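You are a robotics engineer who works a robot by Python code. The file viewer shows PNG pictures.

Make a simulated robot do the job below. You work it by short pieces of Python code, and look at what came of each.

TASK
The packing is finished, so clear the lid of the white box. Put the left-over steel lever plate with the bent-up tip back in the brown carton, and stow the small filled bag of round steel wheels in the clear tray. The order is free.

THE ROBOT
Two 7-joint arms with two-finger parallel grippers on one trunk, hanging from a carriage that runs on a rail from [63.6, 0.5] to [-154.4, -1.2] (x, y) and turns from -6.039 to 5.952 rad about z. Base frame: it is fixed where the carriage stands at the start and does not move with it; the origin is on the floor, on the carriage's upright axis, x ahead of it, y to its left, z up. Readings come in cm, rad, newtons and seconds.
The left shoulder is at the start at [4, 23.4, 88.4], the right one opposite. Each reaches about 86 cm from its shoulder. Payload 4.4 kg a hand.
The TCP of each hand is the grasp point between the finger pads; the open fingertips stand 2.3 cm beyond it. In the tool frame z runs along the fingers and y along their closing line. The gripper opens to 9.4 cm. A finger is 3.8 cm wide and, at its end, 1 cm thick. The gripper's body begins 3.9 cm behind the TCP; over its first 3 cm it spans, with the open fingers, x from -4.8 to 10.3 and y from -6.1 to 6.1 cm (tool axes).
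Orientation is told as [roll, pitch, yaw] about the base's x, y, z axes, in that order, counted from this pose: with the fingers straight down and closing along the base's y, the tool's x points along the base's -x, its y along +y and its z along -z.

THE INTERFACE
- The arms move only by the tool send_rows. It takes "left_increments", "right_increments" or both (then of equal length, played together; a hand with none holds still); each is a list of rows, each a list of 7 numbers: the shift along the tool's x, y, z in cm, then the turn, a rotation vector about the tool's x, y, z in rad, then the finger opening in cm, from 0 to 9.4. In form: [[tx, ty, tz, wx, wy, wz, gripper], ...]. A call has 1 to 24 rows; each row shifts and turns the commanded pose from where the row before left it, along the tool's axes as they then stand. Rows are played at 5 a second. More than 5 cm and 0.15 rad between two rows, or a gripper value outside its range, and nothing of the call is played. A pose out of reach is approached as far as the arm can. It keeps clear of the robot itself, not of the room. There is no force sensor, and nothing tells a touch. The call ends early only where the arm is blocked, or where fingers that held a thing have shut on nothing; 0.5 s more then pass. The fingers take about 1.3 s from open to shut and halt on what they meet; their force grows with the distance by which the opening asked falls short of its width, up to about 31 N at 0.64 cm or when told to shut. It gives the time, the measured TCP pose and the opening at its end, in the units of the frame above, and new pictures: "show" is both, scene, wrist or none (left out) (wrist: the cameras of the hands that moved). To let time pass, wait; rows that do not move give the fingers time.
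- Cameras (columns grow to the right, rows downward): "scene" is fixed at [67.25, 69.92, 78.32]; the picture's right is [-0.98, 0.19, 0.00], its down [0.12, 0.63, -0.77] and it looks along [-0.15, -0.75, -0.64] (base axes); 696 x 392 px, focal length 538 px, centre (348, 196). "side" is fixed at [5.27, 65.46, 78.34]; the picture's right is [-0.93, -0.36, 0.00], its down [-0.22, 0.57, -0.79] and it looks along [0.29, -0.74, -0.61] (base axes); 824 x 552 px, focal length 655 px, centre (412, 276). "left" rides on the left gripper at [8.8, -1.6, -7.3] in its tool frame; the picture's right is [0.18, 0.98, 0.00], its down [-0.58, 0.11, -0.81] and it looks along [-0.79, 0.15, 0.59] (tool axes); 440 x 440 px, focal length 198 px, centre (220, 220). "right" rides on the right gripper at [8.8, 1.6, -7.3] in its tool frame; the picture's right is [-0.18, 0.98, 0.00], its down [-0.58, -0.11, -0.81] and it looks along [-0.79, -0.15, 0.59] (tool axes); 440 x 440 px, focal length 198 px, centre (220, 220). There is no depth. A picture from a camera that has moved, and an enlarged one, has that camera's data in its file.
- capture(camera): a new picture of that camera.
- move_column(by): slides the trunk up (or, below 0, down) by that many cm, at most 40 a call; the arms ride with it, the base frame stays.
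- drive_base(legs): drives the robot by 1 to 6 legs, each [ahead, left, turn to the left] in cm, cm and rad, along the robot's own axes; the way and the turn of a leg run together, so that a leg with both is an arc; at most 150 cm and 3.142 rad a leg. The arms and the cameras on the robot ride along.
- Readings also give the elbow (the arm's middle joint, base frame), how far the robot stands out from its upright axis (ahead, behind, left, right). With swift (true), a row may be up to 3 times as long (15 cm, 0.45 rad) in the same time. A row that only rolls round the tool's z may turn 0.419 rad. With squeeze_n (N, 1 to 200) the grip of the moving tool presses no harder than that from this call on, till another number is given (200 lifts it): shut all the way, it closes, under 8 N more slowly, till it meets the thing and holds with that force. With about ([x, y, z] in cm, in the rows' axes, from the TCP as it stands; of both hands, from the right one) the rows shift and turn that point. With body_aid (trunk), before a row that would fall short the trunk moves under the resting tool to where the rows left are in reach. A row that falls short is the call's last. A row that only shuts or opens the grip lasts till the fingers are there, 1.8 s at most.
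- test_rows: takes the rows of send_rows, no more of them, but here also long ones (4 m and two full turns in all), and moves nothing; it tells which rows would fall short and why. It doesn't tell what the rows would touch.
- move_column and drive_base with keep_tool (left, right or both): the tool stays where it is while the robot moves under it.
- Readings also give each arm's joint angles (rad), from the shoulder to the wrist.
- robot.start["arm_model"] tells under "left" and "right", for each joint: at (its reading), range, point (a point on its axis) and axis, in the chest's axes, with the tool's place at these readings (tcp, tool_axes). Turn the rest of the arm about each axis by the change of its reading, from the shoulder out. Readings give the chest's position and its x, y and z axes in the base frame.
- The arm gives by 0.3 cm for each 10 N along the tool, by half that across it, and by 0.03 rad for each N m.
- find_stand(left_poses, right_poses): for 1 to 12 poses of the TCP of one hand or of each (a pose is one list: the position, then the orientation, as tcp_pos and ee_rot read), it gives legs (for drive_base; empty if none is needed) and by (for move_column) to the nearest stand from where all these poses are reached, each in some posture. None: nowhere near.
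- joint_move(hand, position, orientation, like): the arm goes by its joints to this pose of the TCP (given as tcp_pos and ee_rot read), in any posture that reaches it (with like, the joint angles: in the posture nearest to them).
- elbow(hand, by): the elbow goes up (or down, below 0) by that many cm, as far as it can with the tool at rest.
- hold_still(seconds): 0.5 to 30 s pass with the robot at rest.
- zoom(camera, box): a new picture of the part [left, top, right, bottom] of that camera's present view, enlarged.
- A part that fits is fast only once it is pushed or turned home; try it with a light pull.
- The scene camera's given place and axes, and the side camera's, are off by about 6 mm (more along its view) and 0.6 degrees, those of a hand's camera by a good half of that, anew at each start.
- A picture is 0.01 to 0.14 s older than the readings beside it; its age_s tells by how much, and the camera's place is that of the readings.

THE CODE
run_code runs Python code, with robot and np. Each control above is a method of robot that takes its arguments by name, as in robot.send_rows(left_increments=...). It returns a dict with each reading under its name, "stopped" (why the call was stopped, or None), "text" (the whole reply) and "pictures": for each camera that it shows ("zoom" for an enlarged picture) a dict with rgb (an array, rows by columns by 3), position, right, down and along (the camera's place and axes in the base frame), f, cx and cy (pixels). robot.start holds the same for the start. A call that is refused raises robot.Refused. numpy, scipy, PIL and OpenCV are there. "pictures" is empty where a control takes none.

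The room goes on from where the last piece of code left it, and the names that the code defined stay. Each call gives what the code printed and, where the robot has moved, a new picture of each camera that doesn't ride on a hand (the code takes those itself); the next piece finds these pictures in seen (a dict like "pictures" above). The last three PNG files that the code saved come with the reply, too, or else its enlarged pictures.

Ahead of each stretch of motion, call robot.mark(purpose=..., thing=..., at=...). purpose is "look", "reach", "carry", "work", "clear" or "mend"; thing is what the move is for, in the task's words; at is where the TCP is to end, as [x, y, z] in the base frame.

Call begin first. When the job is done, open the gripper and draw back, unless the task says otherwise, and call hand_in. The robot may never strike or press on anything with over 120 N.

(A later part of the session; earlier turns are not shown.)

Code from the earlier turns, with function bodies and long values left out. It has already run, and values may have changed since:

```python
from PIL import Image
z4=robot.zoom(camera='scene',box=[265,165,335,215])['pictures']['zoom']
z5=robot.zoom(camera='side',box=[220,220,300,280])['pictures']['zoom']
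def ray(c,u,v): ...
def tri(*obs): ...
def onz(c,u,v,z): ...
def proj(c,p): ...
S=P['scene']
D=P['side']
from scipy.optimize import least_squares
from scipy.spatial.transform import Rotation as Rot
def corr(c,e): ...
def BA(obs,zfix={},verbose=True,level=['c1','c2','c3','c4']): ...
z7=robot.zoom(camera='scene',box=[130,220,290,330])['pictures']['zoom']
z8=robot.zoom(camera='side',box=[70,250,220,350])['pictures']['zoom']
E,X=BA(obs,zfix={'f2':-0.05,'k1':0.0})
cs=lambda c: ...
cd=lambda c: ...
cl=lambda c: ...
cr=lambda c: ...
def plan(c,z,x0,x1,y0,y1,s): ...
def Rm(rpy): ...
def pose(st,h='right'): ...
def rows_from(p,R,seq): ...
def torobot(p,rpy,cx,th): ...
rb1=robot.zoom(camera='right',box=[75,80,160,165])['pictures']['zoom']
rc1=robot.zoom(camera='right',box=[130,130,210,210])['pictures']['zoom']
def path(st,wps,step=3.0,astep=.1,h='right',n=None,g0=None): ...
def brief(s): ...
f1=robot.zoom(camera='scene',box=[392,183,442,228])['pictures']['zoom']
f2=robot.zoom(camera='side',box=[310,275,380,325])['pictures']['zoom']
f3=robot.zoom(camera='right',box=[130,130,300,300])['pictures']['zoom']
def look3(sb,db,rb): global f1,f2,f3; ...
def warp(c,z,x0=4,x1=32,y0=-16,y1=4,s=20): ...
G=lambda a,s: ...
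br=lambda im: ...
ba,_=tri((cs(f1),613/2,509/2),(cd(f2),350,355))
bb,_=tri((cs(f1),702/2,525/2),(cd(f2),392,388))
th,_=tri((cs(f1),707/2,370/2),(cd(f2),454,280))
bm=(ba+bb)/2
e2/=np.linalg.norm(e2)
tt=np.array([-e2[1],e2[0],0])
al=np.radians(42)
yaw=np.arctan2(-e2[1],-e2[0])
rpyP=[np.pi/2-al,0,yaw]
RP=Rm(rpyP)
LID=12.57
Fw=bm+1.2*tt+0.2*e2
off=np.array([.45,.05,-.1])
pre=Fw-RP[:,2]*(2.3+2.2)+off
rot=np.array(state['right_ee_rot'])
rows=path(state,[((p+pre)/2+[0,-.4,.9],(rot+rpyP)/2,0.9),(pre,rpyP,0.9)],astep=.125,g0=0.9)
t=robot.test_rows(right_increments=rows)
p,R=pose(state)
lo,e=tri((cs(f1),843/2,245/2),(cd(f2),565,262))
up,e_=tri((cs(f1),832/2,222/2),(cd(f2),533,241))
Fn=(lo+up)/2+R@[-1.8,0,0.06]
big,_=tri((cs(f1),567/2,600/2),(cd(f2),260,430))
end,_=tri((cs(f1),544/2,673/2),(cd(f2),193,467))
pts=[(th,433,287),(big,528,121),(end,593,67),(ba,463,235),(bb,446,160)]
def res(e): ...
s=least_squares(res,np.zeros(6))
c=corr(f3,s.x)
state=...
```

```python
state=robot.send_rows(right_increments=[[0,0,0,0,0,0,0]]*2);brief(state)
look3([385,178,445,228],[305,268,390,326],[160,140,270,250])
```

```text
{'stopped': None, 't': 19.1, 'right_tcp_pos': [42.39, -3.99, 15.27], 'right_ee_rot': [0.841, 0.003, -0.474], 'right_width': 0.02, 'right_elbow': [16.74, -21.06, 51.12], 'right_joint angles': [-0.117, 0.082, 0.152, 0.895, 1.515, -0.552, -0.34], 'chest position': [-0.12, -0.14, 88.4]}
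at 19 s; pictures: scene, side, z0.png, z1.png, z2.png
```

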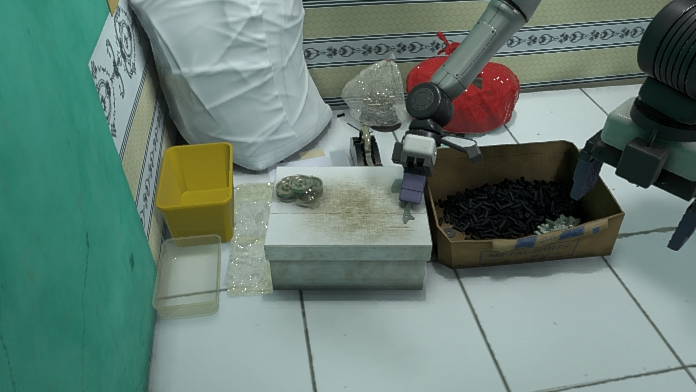

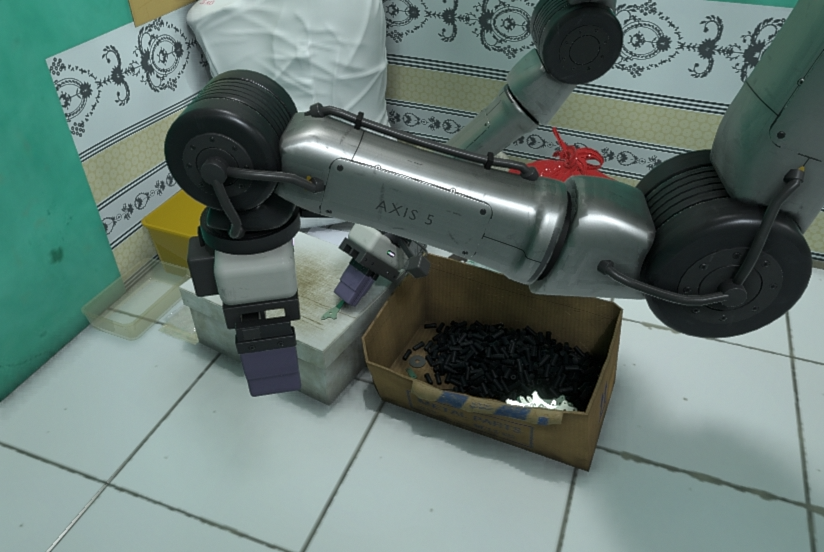

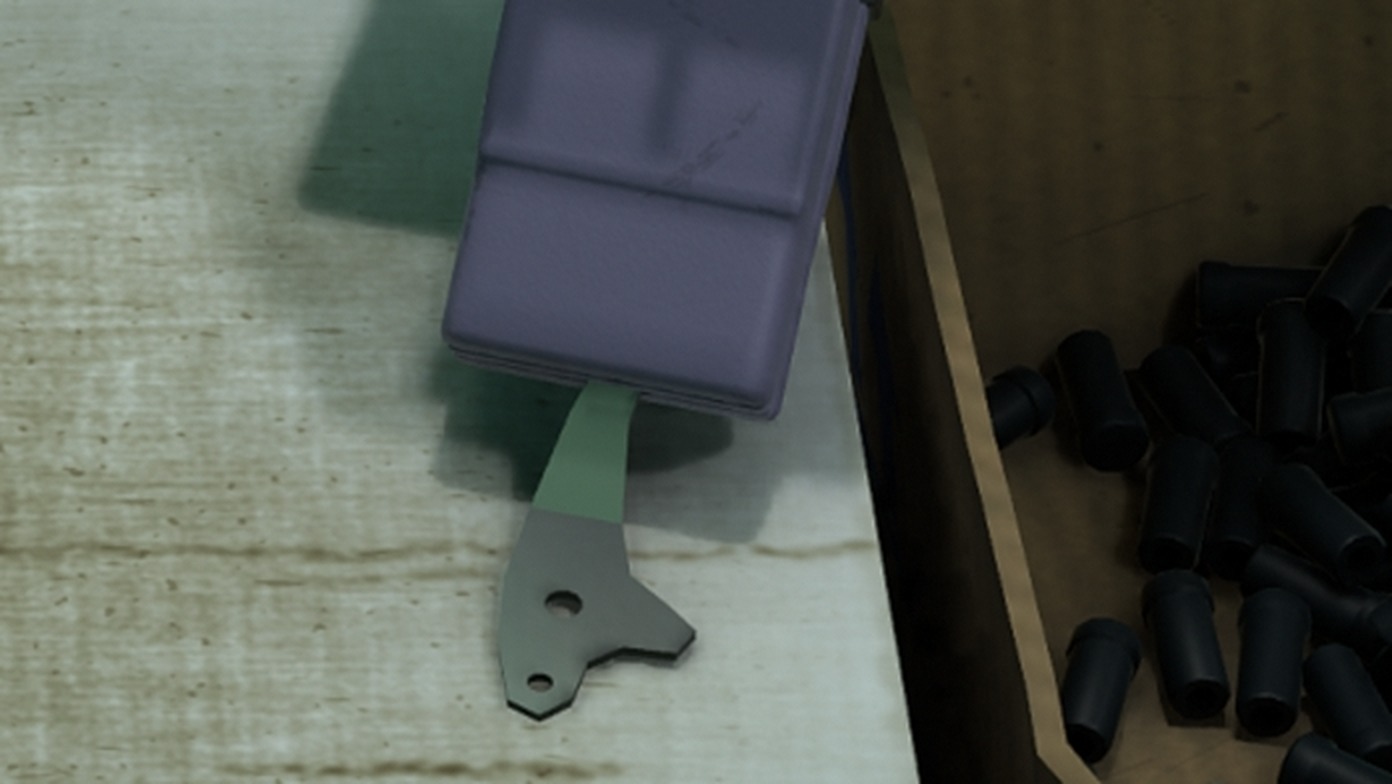

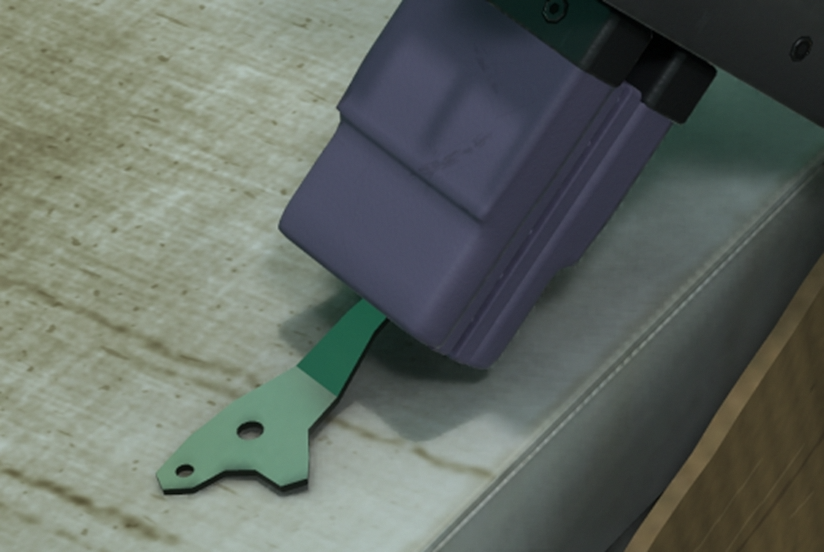

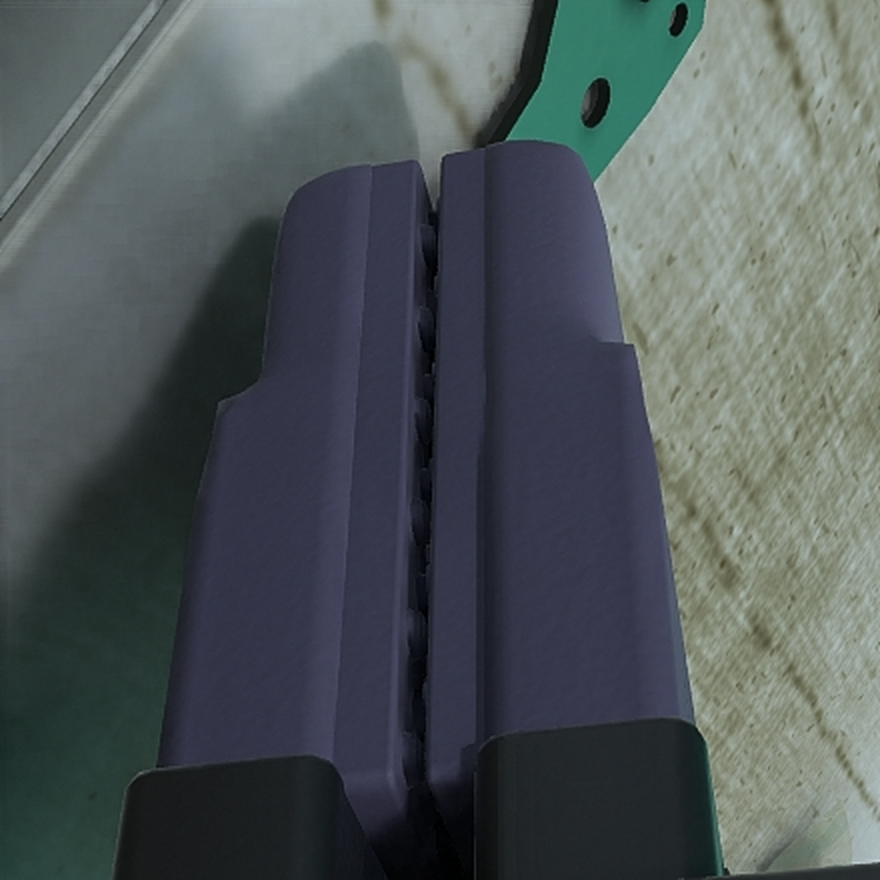

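```python
robot.mark(purpose='carry',thing='steel lever plate',at=[19,-7,9])
p=np.array(state['right_tcp_pos']);rot=state['right_ee_rot']
rows=path(state,[(p+[0,0,3.0],rot,0)],step=1.0,g0=0)
state=robot.send_rows(right_increments=rows);brief(state)
look3([385,172,445,222],[305,262,390,320],[160,140,270,250])
```

```text
rows 4 max step 0.92 0.0
{'stopped': None, 't': 20.3, 'right_tcp_pos': [42.42, -4.1, 18.2], 'right_ee_rot': [0.834, 0.002, -0.475], 'right_width': 0.01, 'right_elbow': [15.17, -23.72, 51.37], 'right_joint angles': [-0.202, 0.112, 0.091, 1.101, 1.358, -0.531, -0.077], 'chest position': [-0.13, -0.16, 88.39]}
at 20 s; pictures: scene, side, z0.png, z1.png, z2.png
```

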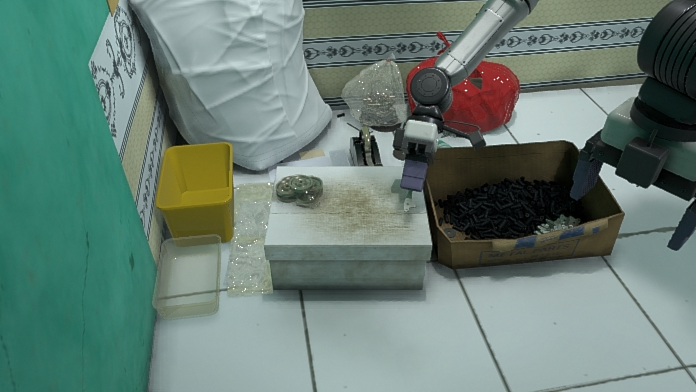

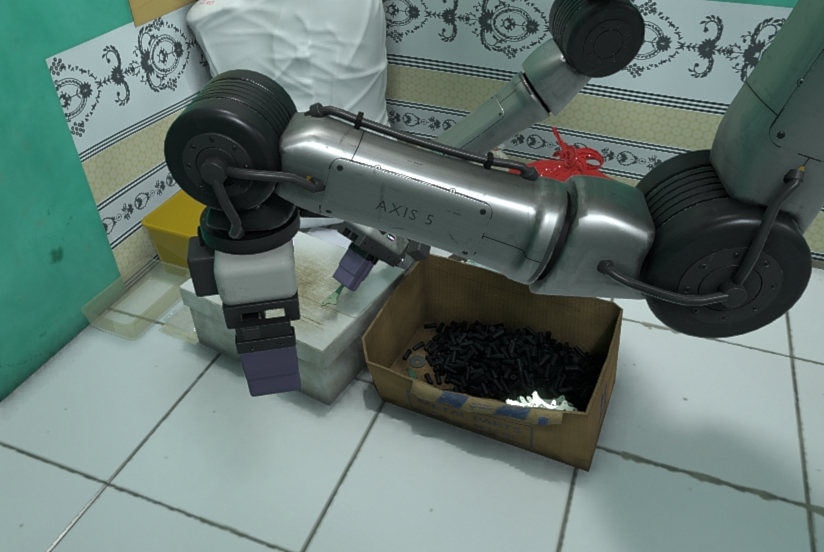

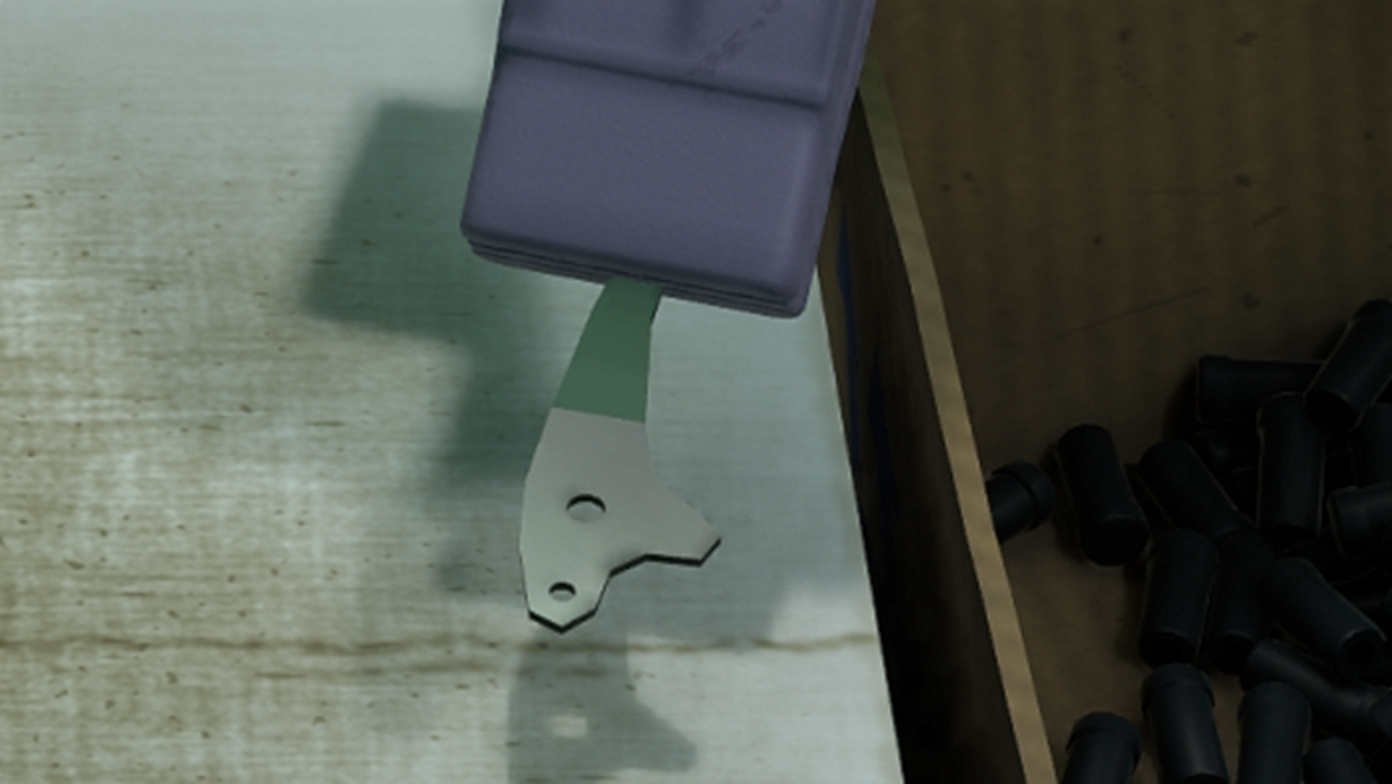

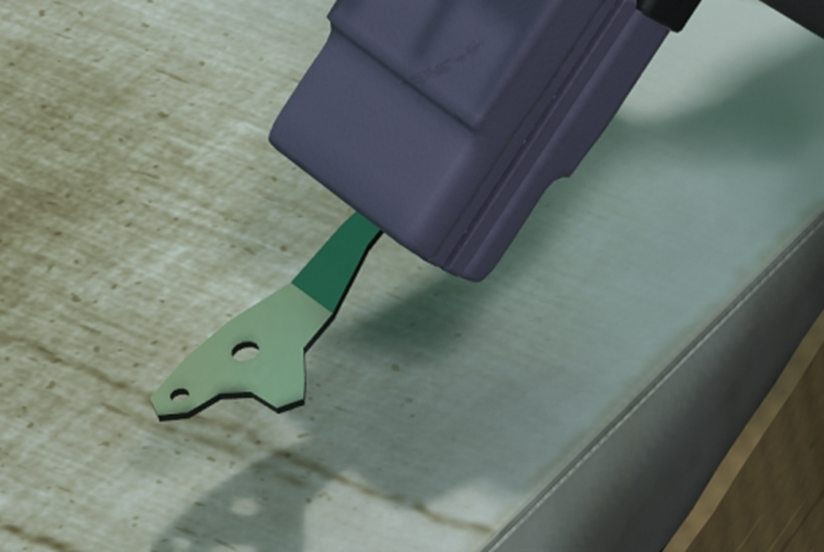

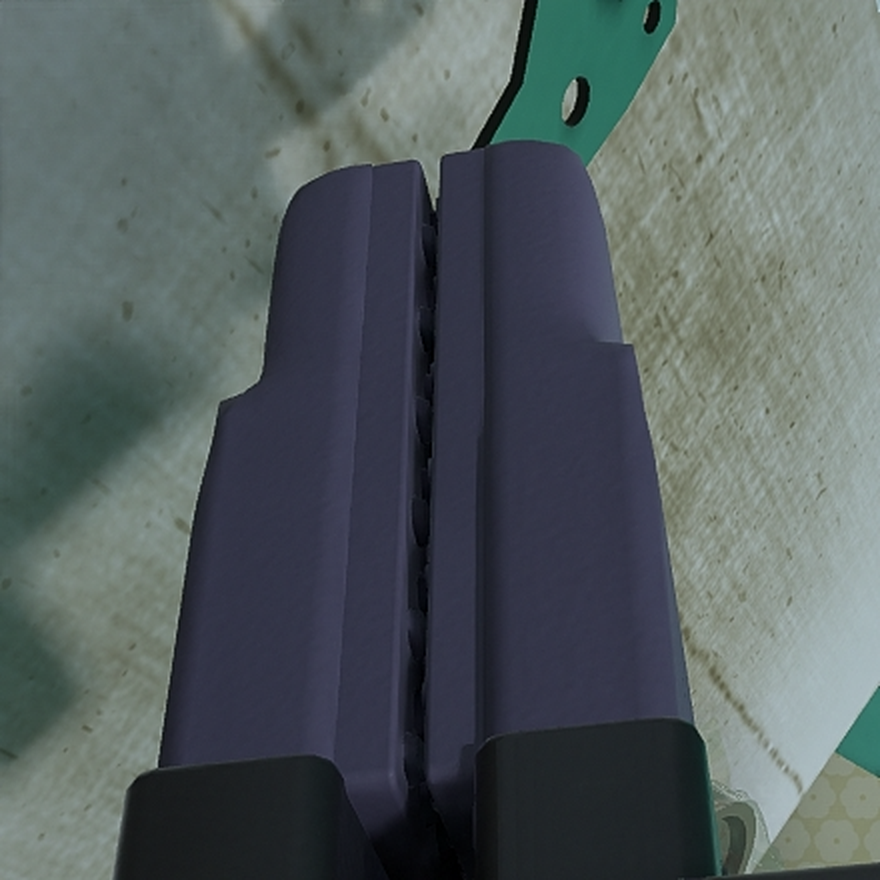

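```python
p,R=pose(state);print('end in tool',R.T@(tri((cs(f1),561/2,625/2),(cd(f2),160,415))[0]+off-p))
yw=-0.475
rows=path(state,[([35.5,-5,20.8],[.72,0,yw],0),([22.5,-6.4,17],[.53,0,yw],0),([19.3,-6.6,7.6],[.5,0,yw],0)],step=2.6,g0=0)
t=robot.test_rows(right_increments=rows);print(t['text'])
if 'every row' in t['text']:
    robot.mark(purpose='carry',thing='steel lever plate',at=[19.3,-6.6,7.6])
    state=robot.send_rows(right_increments=rows);brief(state)
    look3([480,190,580,250],[450,345,570,425],[130,80,330,280])
    for i in range(3):Image.fromarray((255*(np.array(Image.open(f'z{i}.png'))/255.)**.6).astype('u1')).save(f'z{i}.png')
```

```text
end in tool [0.32824482 1.92395148 6.63114365]
rows 15 max step 3.03 0.044
every row is in reach
{'stopped': None, 't': 24.5, 'right_tcp_pos': [19.13, -6.3, 7.48], 'right_ee_rot': [0.508, 0.001, -0.476], 'right_width': 0.01, 'right_elbow': [12.0, -25.07, 52.07], 'right_joint angles': [-0.276, 0.157, -0.604, 0.799, 1.297, 0.079, 0.349], 'chest position': [-0.15, -0.13, 88.39]}
at 25 s; pictures: scene, side, z0.png, z1.png, z2.png
```

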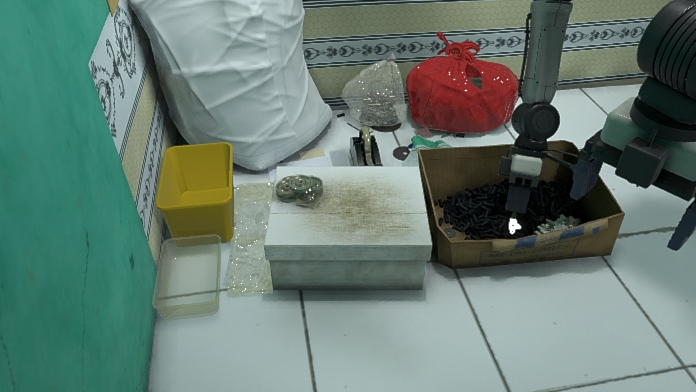

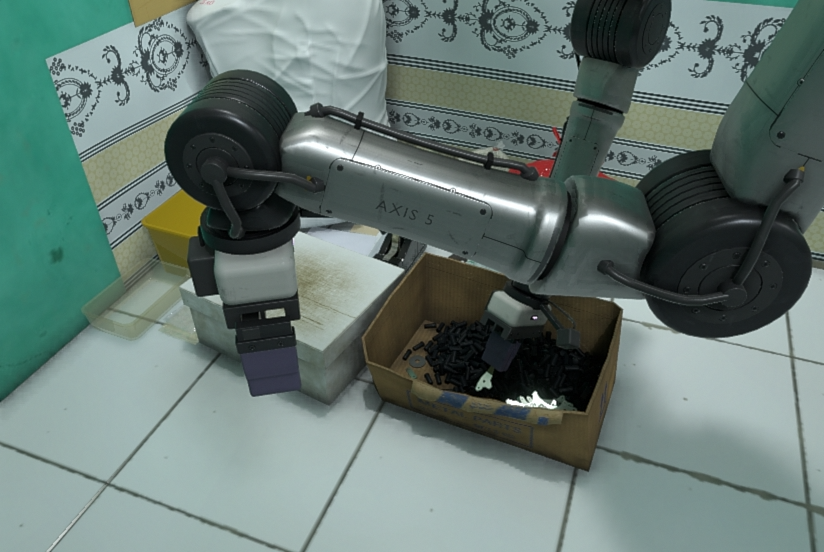

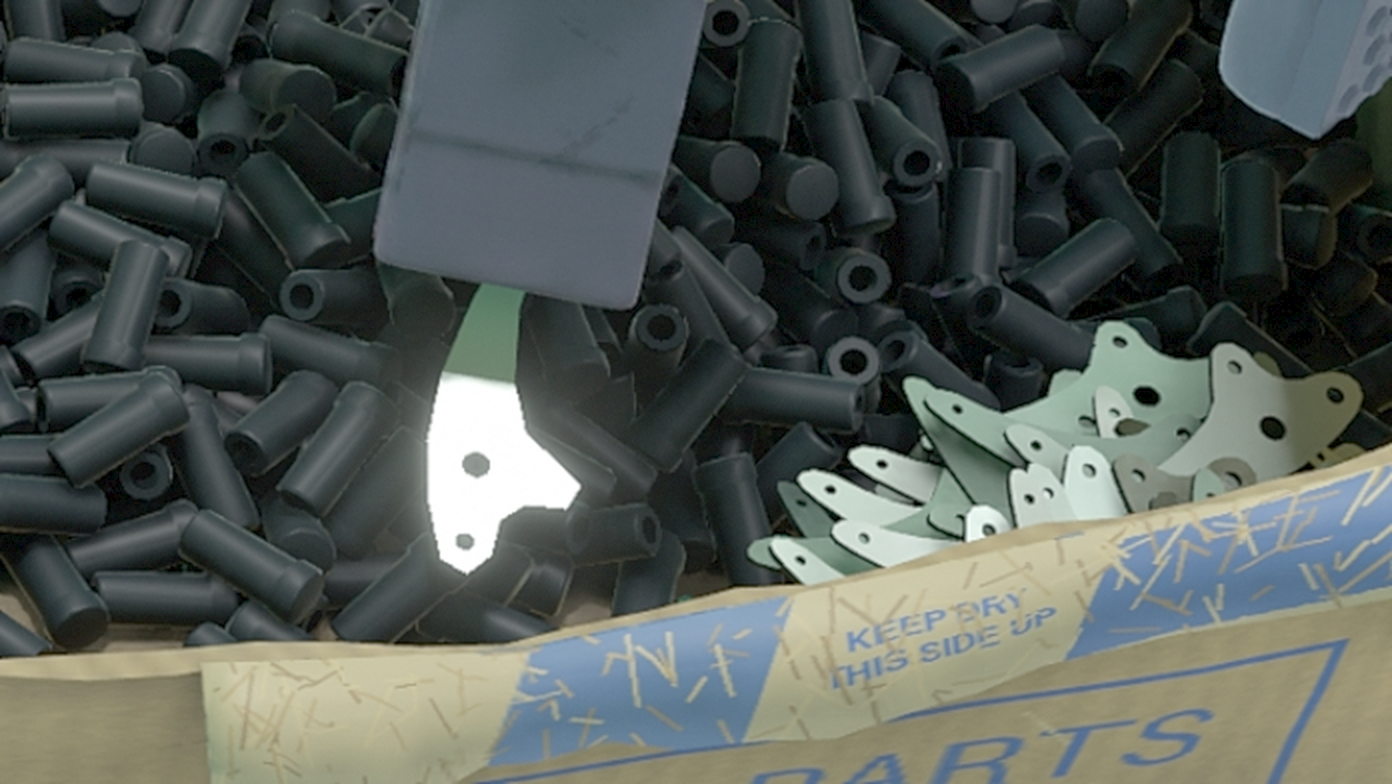

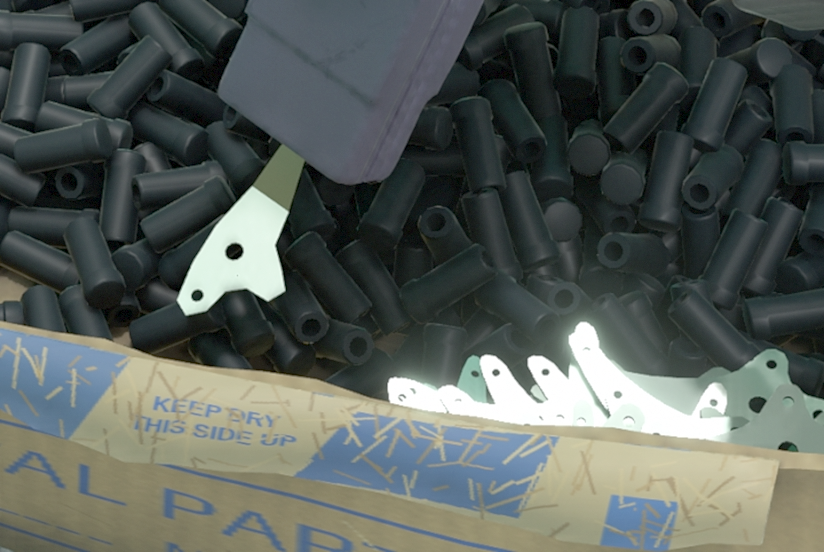

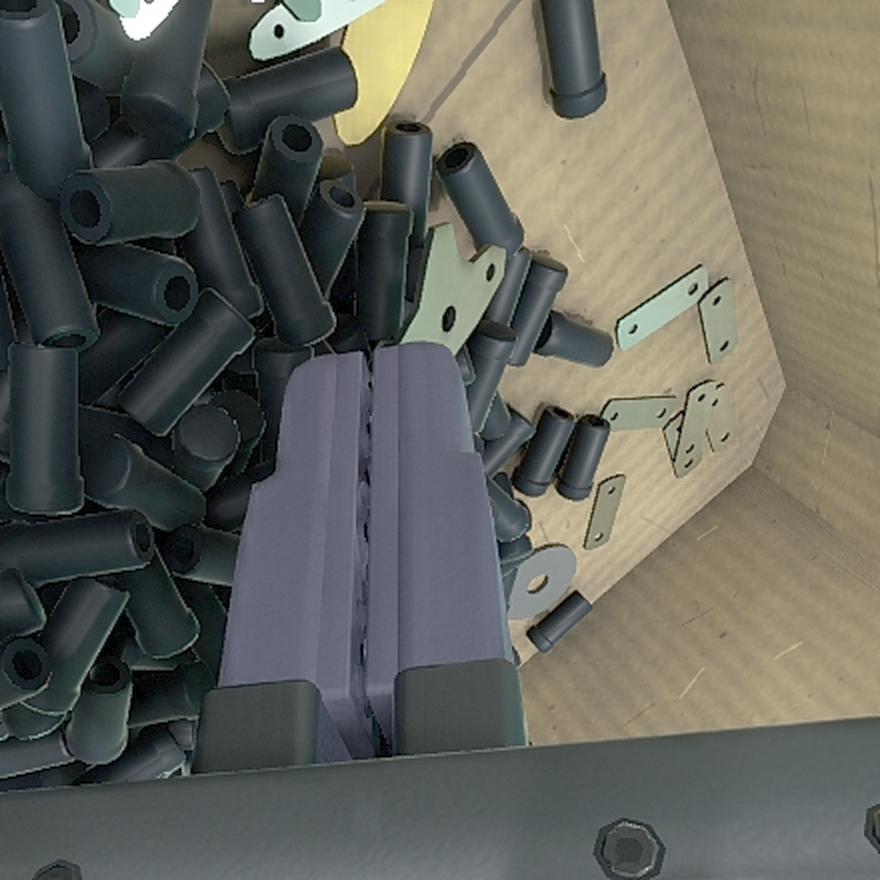

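```python
print(tri((cs(f1),465/2,541/2),(cd(f2),197,295)))
p=np.array(state['right_tcp_pos']);rot=state['right_ee_rot']
q=p+[.2,.5,-.9]
robot.mark(purpose='carry',thing='steel lever plate',at=[float(x) for x in q.round(1)])
state=robot.send_rows(right_increments=path(state,[(q,rot,0)],step=.7,g0=0));brief(state)
robot.mark(purpose='clear',thing='steel lever plate',at=[16,-11,25])
state=robot.send_rows(right_increments=[[0,0,0,0,0,0,1.5]]);brief(state)
p=np.array(state['right_tcp_pos'])
rows=path(state,[(p+[-.6,-1.1,2.3],rot,1.6),([16,-11,25],[0,0,-.475],6)],step=2.8,g0=1.5)
state=robot.send_rows(right_increments=rows);brief(state);print(state['text'])
look3([480,190,580,250],[450,345,570,425],[0,0,440,440])
for i in range(3):Image.fromarray((255*(np.array(Image.open(f'z{i}.png'))/255.)**.6).astype('u1')).save(f'z{i}.png')
```

```text
(array([20.56, -2.36,  2.96]), [0.02, 0.02])
rows 2 max step 0.52 0.0
{'stopped': None, 't': 25.6, 'right_tcp_pos': [19.23, -5.91, 6.49], 'right_ee_rot': [0.499, -0.004, -0.474], 'right_width': 0.01, 'right_elbow': [13.69, -23.61, 51.23], 'right_joint angles': [-0.202, 0.164, -0.75, 0.705, 1.281, 0.143, 0.496], 'chest position': [-0.15, -0.15, 88.39]}
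{'stopped': None, 't': 27.0, 'right_tcp_pos': [19.46, -5.9, 6.52], 'right_ee_rot': [0.499, -0.004, -0.474], 'right_width': 1.48, 'right_elbow': [13.71, -23.89, 51.36], 'right_joint angles': [-0.202, 0.166, -0.754, 0.705, 1.281, 0.143, 0.501], 'chest position': [-0.12, -0.13, 88.39]}
rows 9 max step 2.81 0.107
{'stopped': None, 't': 30.2, 'right_tcp_pos': [15.9, -10.9, 25.09], 'right_ee_rot': [0.007, -0.002, -0.475], 'right_width': 5.96, 'right_elbow': [-6.24, -26.39, 59.44], 'right_joint angles': [-0.771, -0.124, -0.045, 1.836, -0.133, -1.061, 1.059], 'chest position': [0.05, 0.02, 88.33]}
t: 30.2
left_tcp_pos: [30.77, 32.72, 42.19]
left_ee_rot: [0.0, 0.0, 0.574]
left_width: 9.39
left_joint angles: [0.161, -0.065, -0.291, 1.695, -0.016, -1.866, 0.293]
left_elbow: [0.03, 23.86, 51.97]
right_tcp_pos: [15.9, -10.9, 25.09]
right_ee_rot: [0.007, -0.002, -0.475]
right_width: 5.96
right_joint angles: [-0.771, -0.124, -0.045, 1.836, -0.133, -1.061, 1.059]
right_elbow: [-6.24, -26.39, 59.44]
right joints allow a turn about the tool's z of: [0.0, -6.283]
trunk travel left (down, up): [-2.1, 74.9]
robot x, y, heading: [-0.31, -0.0, 0.577]
stands out: [48.4, 26.7, 29.5, 29.8]
chest position: [0.05, 0.02, 88.33]
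chest axes: [[0.8397, 0.543, 0.0], [-0.543, 0.8397, 0.0001], [0.0001, -0.0001, 1.0]]
at 30 s; pictures: scene, side, z0.png, z1.png, z2.png
```

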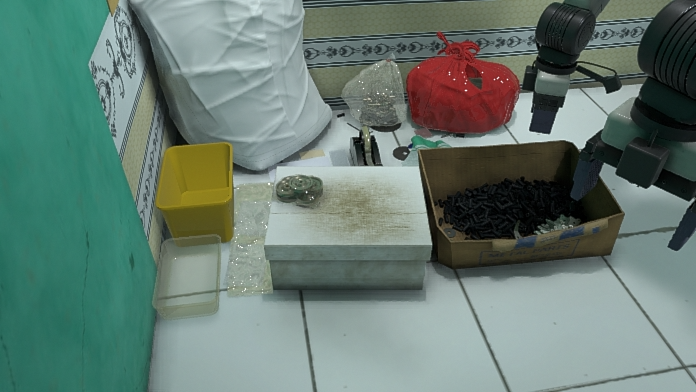

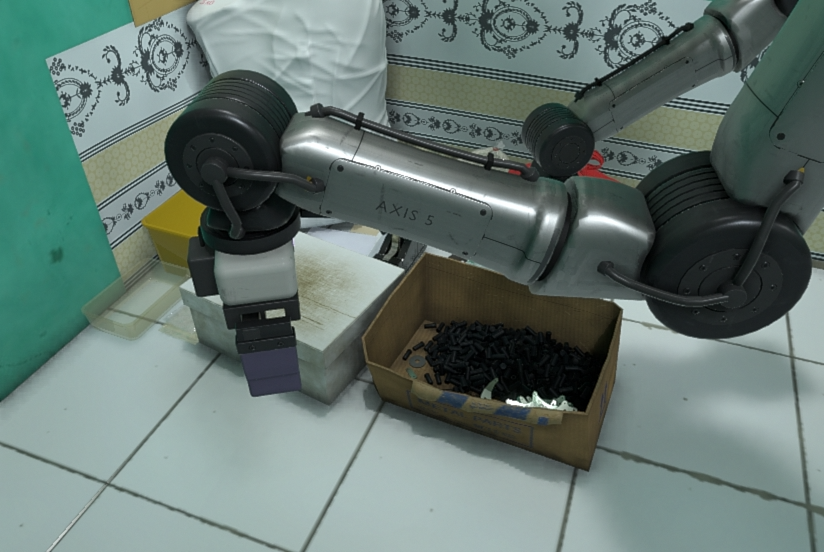

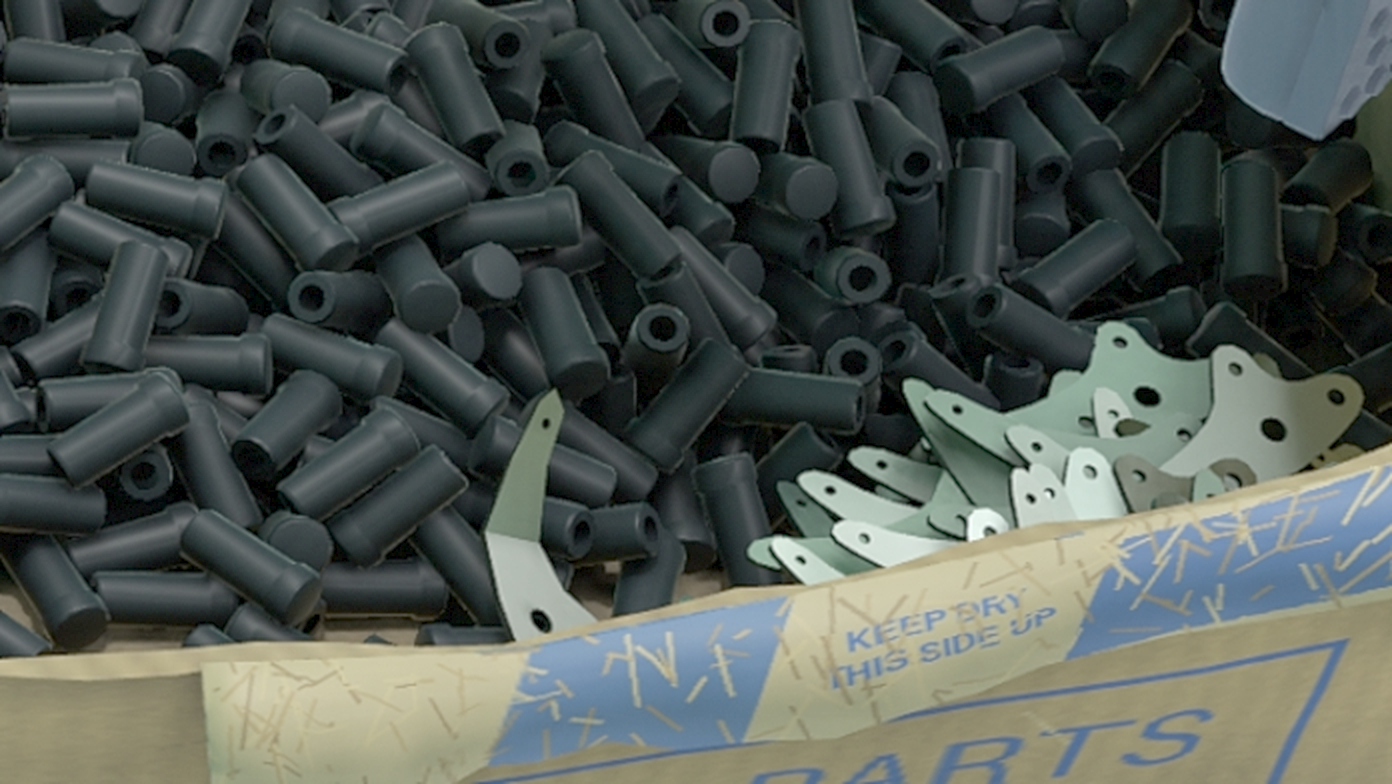

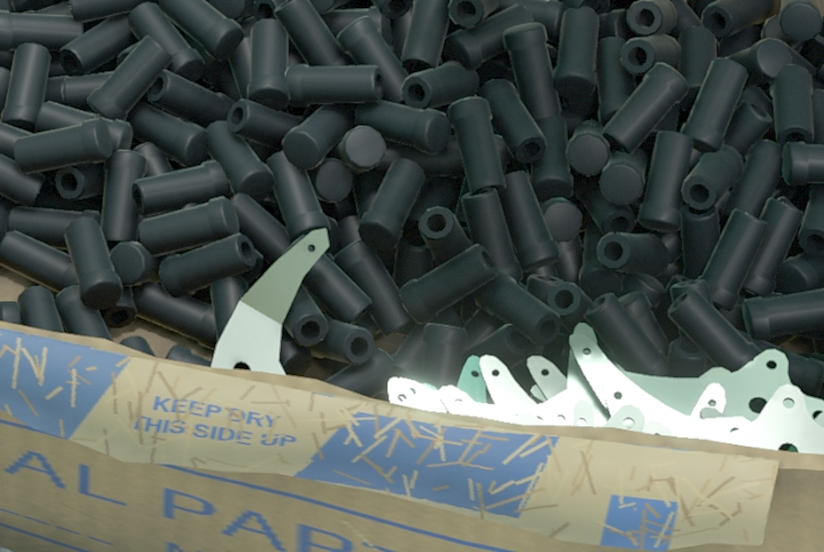

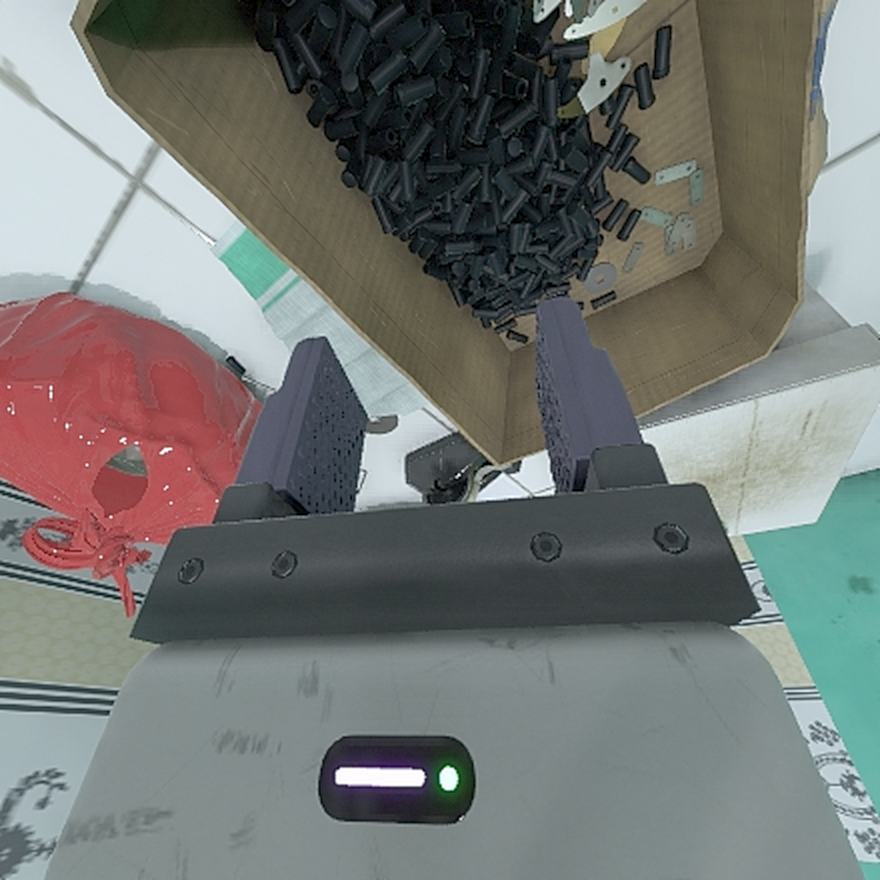

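```python
def res(e):return np.r_[proj(corr(rb1,e),X['bagtop'])-[419/2,489/2],proj(corr(rc1,e),X['c2'])-[(1481-880)/2,489/2],e[:3]/.5,e[3:]/.003]
eb=least_squares(res,np.zeros(6)).x;print(eb.round(3));rbc=corr(rb1,eb)
print('corners',tri((cs(z4),466,337),(cd(z5),372,477),(rbc,815/2,412/2)),tri((cs(z4),561,172),(cd(z5),718,336),(rbc,370/2,-5/2)),tri((cs(z4),117,266),(cd(z5),123,261)),onz(rbc,107/2,432/2,13.1))
Image.fromarray(np.vstack([np.hstack([plan(cs(z4),h,55,69,-16,-3,40),plan(cd(z5),h,55,69,-16,-3,40),plan(rbc,h,55,69,-16,-3,40)]) for h in (13.8,15.0)])).save('z0.png')
Image.fromarray(np.hstack([plan(cs(z7),.3,76,91,-14,10,36),plan(cd(z8),.3,76,91,-14,10,36),plan(corr(rc1,eb),.3,76,91,-14,10,36)])).save('z1.png')
Image.fromarray(np.hstack([plan(cs(z7),4.7,76,91,-14,10,36),plan(cd(z8),4.7,76,91,-14,10,36),plan(corr(rc1,eb),4.7,76,91,-14,10,36)])).save('z2.png')
print(robot.find_stand(right_poses=[[83.7,-1,12,0,0,0]])['text'])
```

```text
[-0.06  -0.381  0.07   0.002  0.001 -0.001]
corners (array([59.91, -4.63, 13.09]), [0.07, 0.11, 0.07]) (array([ 56.7 , -11.  ,  12.59]), [0.03, 0.15, 0.13]) (array([67.7 , -8.58, 13.11]), [0.04, 0.04]) [ 64.49 -14.74  13.1 ]
legs: [[47.54, -30.2, 0.0], [0.0, 0.0, 0.262]]
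by: 0.0
at 32 s; pictures: scene, side, z0.png, z1.png, z2.png
```

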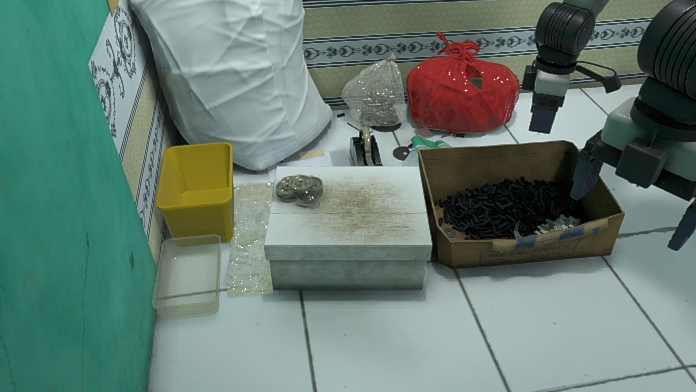

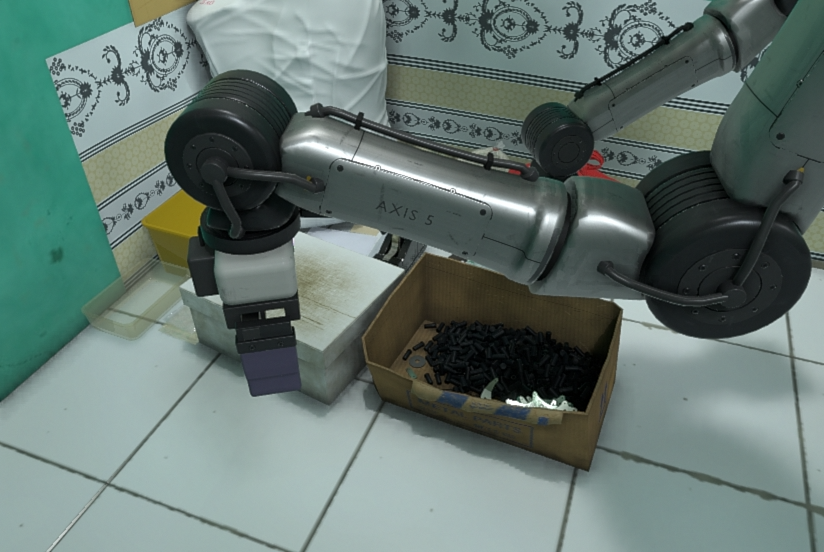

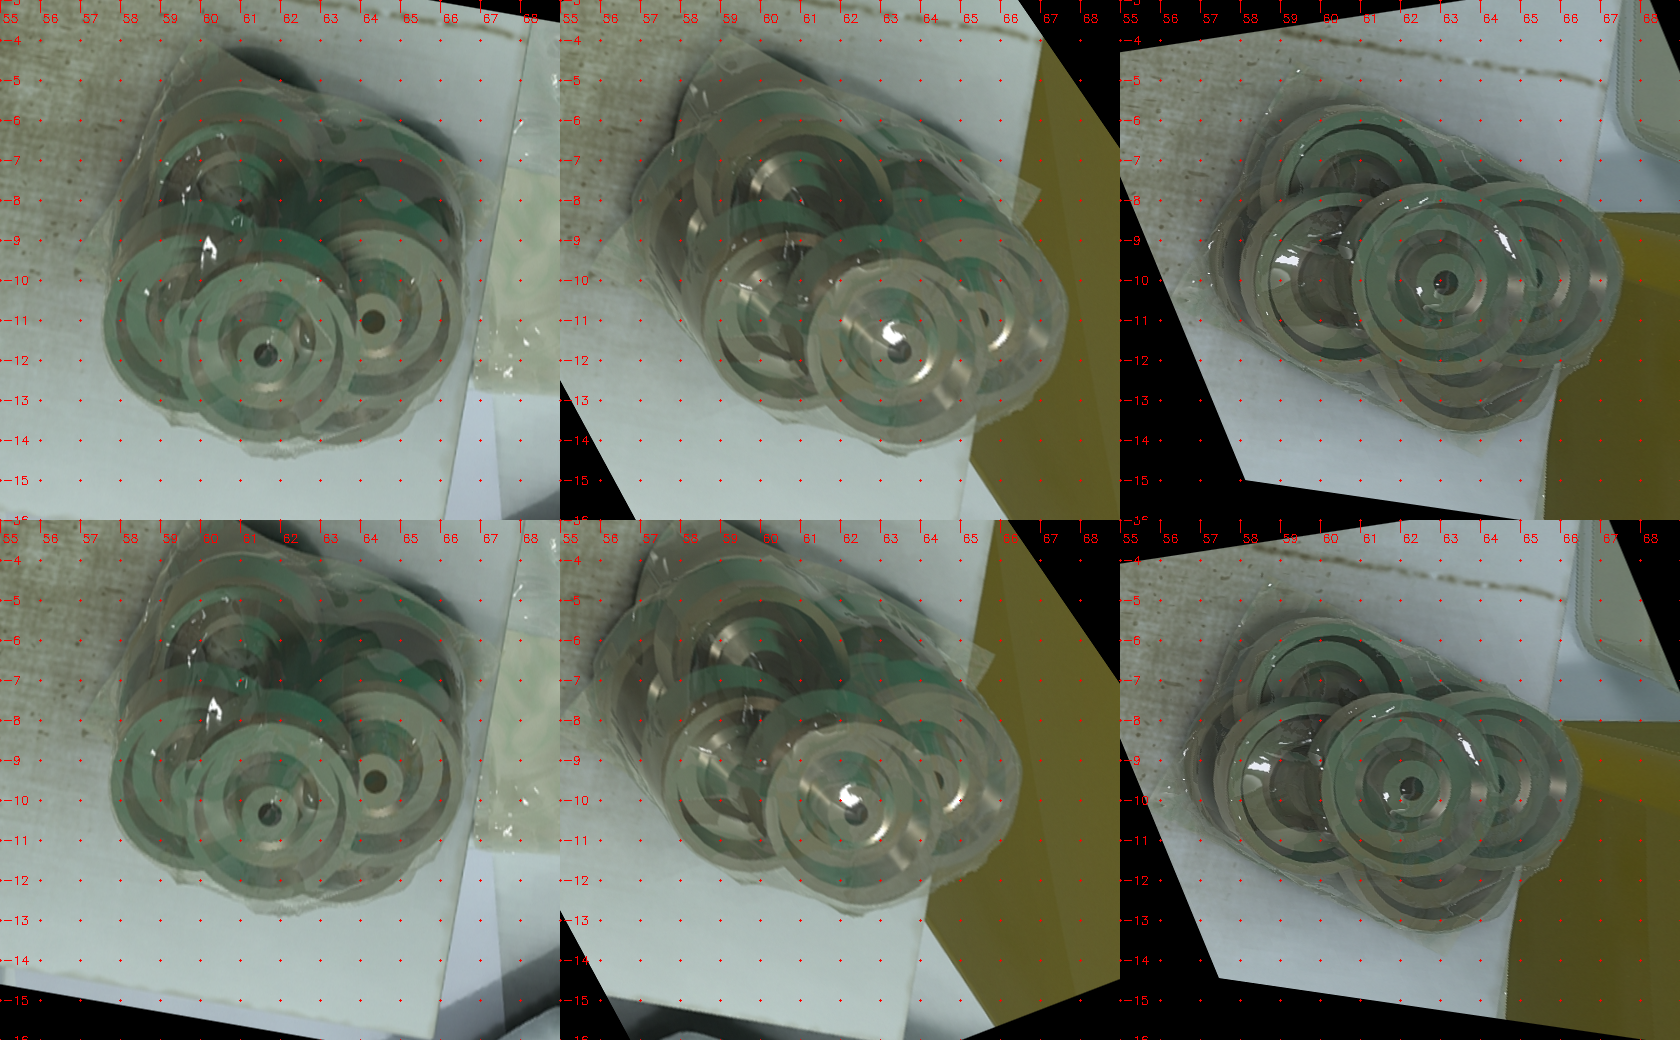

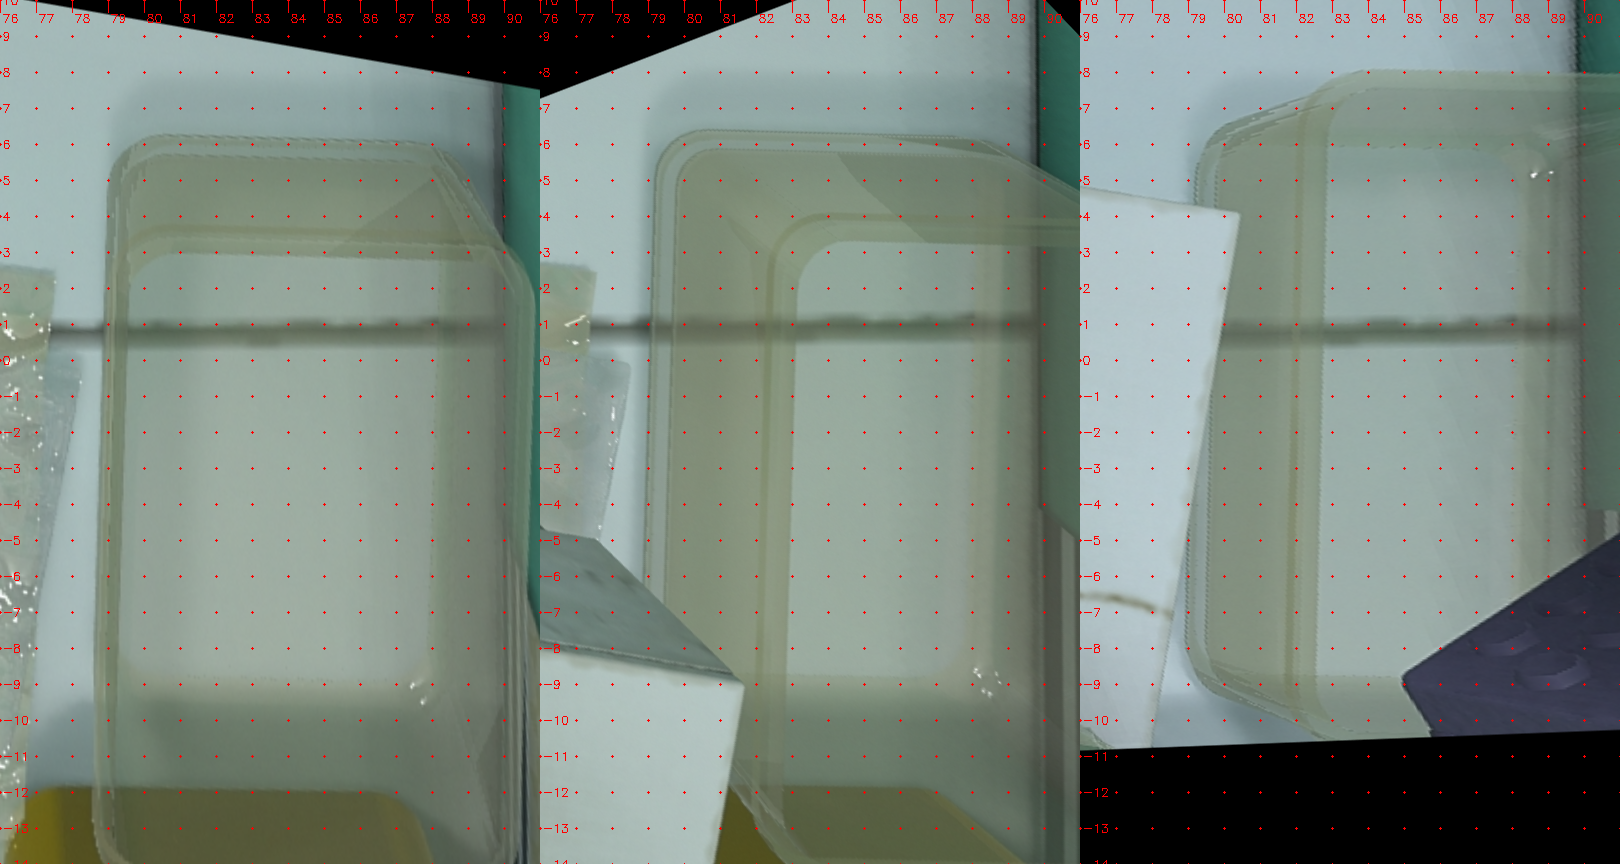

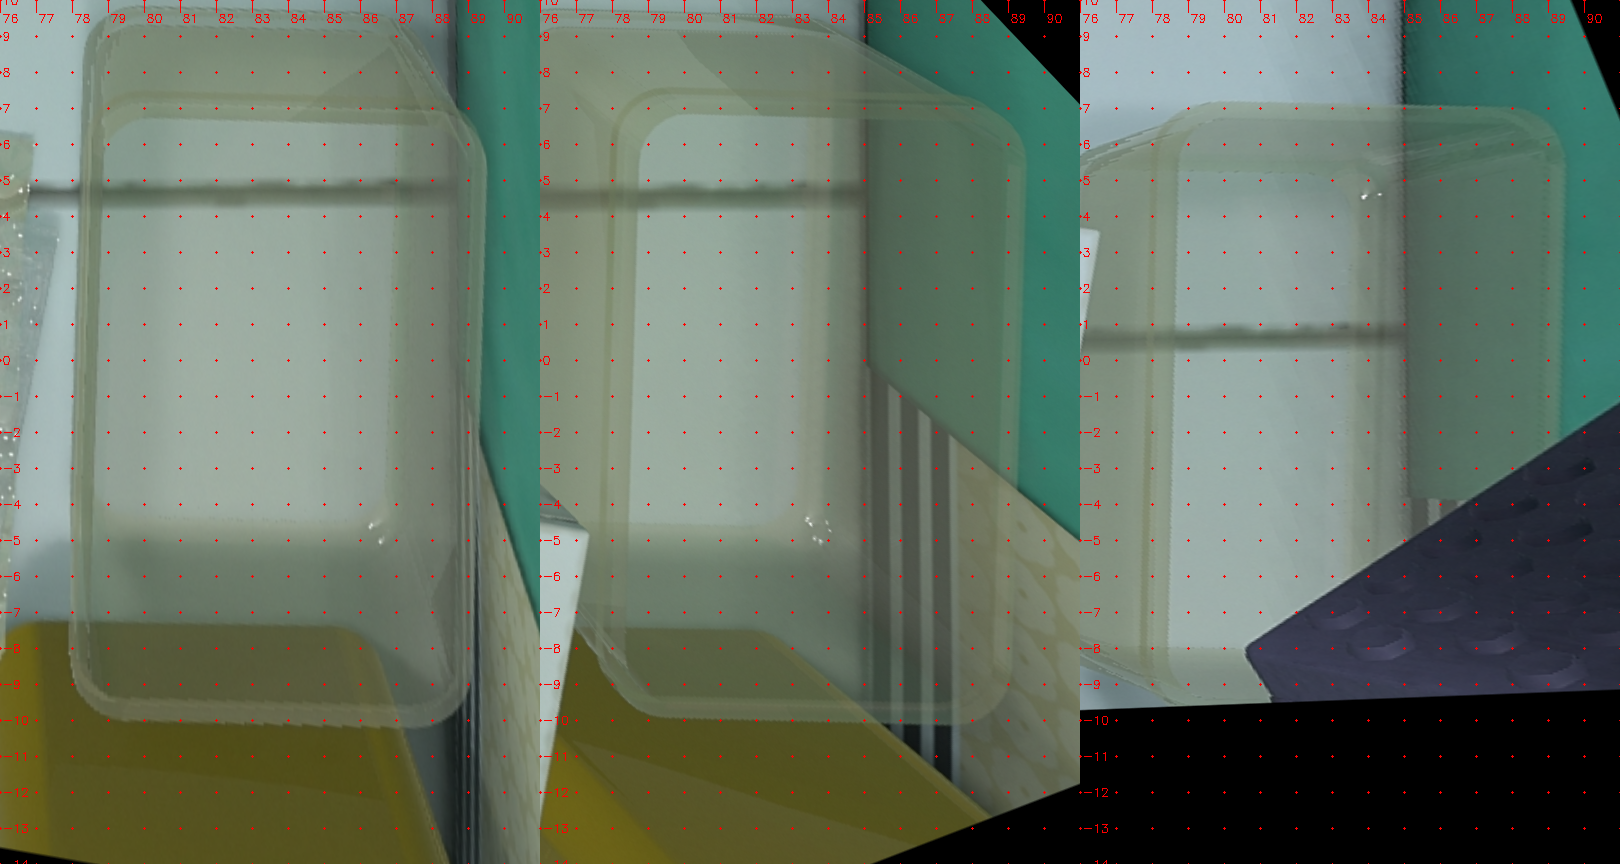

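```python
th0=0.574
def equiv(p,rpy,cx,th):
    Z=Rot.from_euler('z',th0-th).as_matrix();return Z@(np.array(p,float)-[cx,cx*.008,0]),Z@Rm(rpy)
p,R=pose(state)
for cx,th in((50,1.15),(48,1.15),(52,1.1),(50,1.05)):
    seq=[(*equiv(a,b,cx,th),9.4) for a,b in(([61.9,-9.9,21],[0,-.2,1.1]),([61.9,-9.9,15.4],[0,-.2,1.1]),([63,-9.5,21],[0,-.2,1.1]),([83.4,-1.4,18],[0,-.2,-.025]),([83.4,-1.4,3.0],[0,-.2,-.025]))]
    print(cx,th,robot.test_rows(right_increments=rows_from(p,R,seq))['text'])
# which fixed camera's view would the parked left arm cross?
def segd(a,b,c,d):
    s=np.linspace(0,1,60)[:,None];A=a+(b-a)*s;B=c+(d-c)*s;return np.linalg.norm(A[:,None]-B[None],axis=2).min()
for cx,th in((50,1.05),(50,1.15),(50,1.25),(48,1.3)):
    Z=Rot.from_euler('z',th).as_matrix();J=[Z@np.array(q)+[cx,.4,0] for q in([4,23.4,88.4],[12.9,20.1,52.1],[43.5,10.7,58.4],[43.5,10.7,40])]
    print(cx,th,{(cn,tn):round(min(segd(c['position'],np.array(tg),a,b) for a,b in zip(J,J[1:])),1) for cn,c in(('scene',S),('side',D)) for tn,tg in(('bag',[62,-9.6,14]),('tray',[83.7,-1.4,3]))})
```

```text
50 1.15 every row is in reach
48 1.15 every row is in reach
52 1.1 every row is in reach
50 1.05 every row is in reach
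50 1.05 {('scene', 'bag'): np.float64(3.1), ('scene', 'tray'): np.float64(10.7), ('side', 'bag'): np.float64(9.6), ('side', 'tray'): np.float64(13.0)}
50 1.15 {('scene', 'bag'): np.float64(7.6), ('scene', 'tray'): np.float64(14.7), ('side', 'bag'): np.float64(9.5), ('side', 'tray'): np.float64(12.5)}
50 1.25 {('scene', 'bag'): np.float64(12.0), ('scene', 'tray'): np.float64(18.9), ('side', 'bag'): np.float64(9.4), ('side', 'tray'): np.float64(11.7)}
48 1.3 {('scene', 'bag'): np.float64(16.3), ('scene', 'tray'): np.float64(23.0), ('side', 'bag'): np.float64(8.5), ('side', 'tray'): np.float64(10.4)}
at 32 s; pictures: scene, side
```

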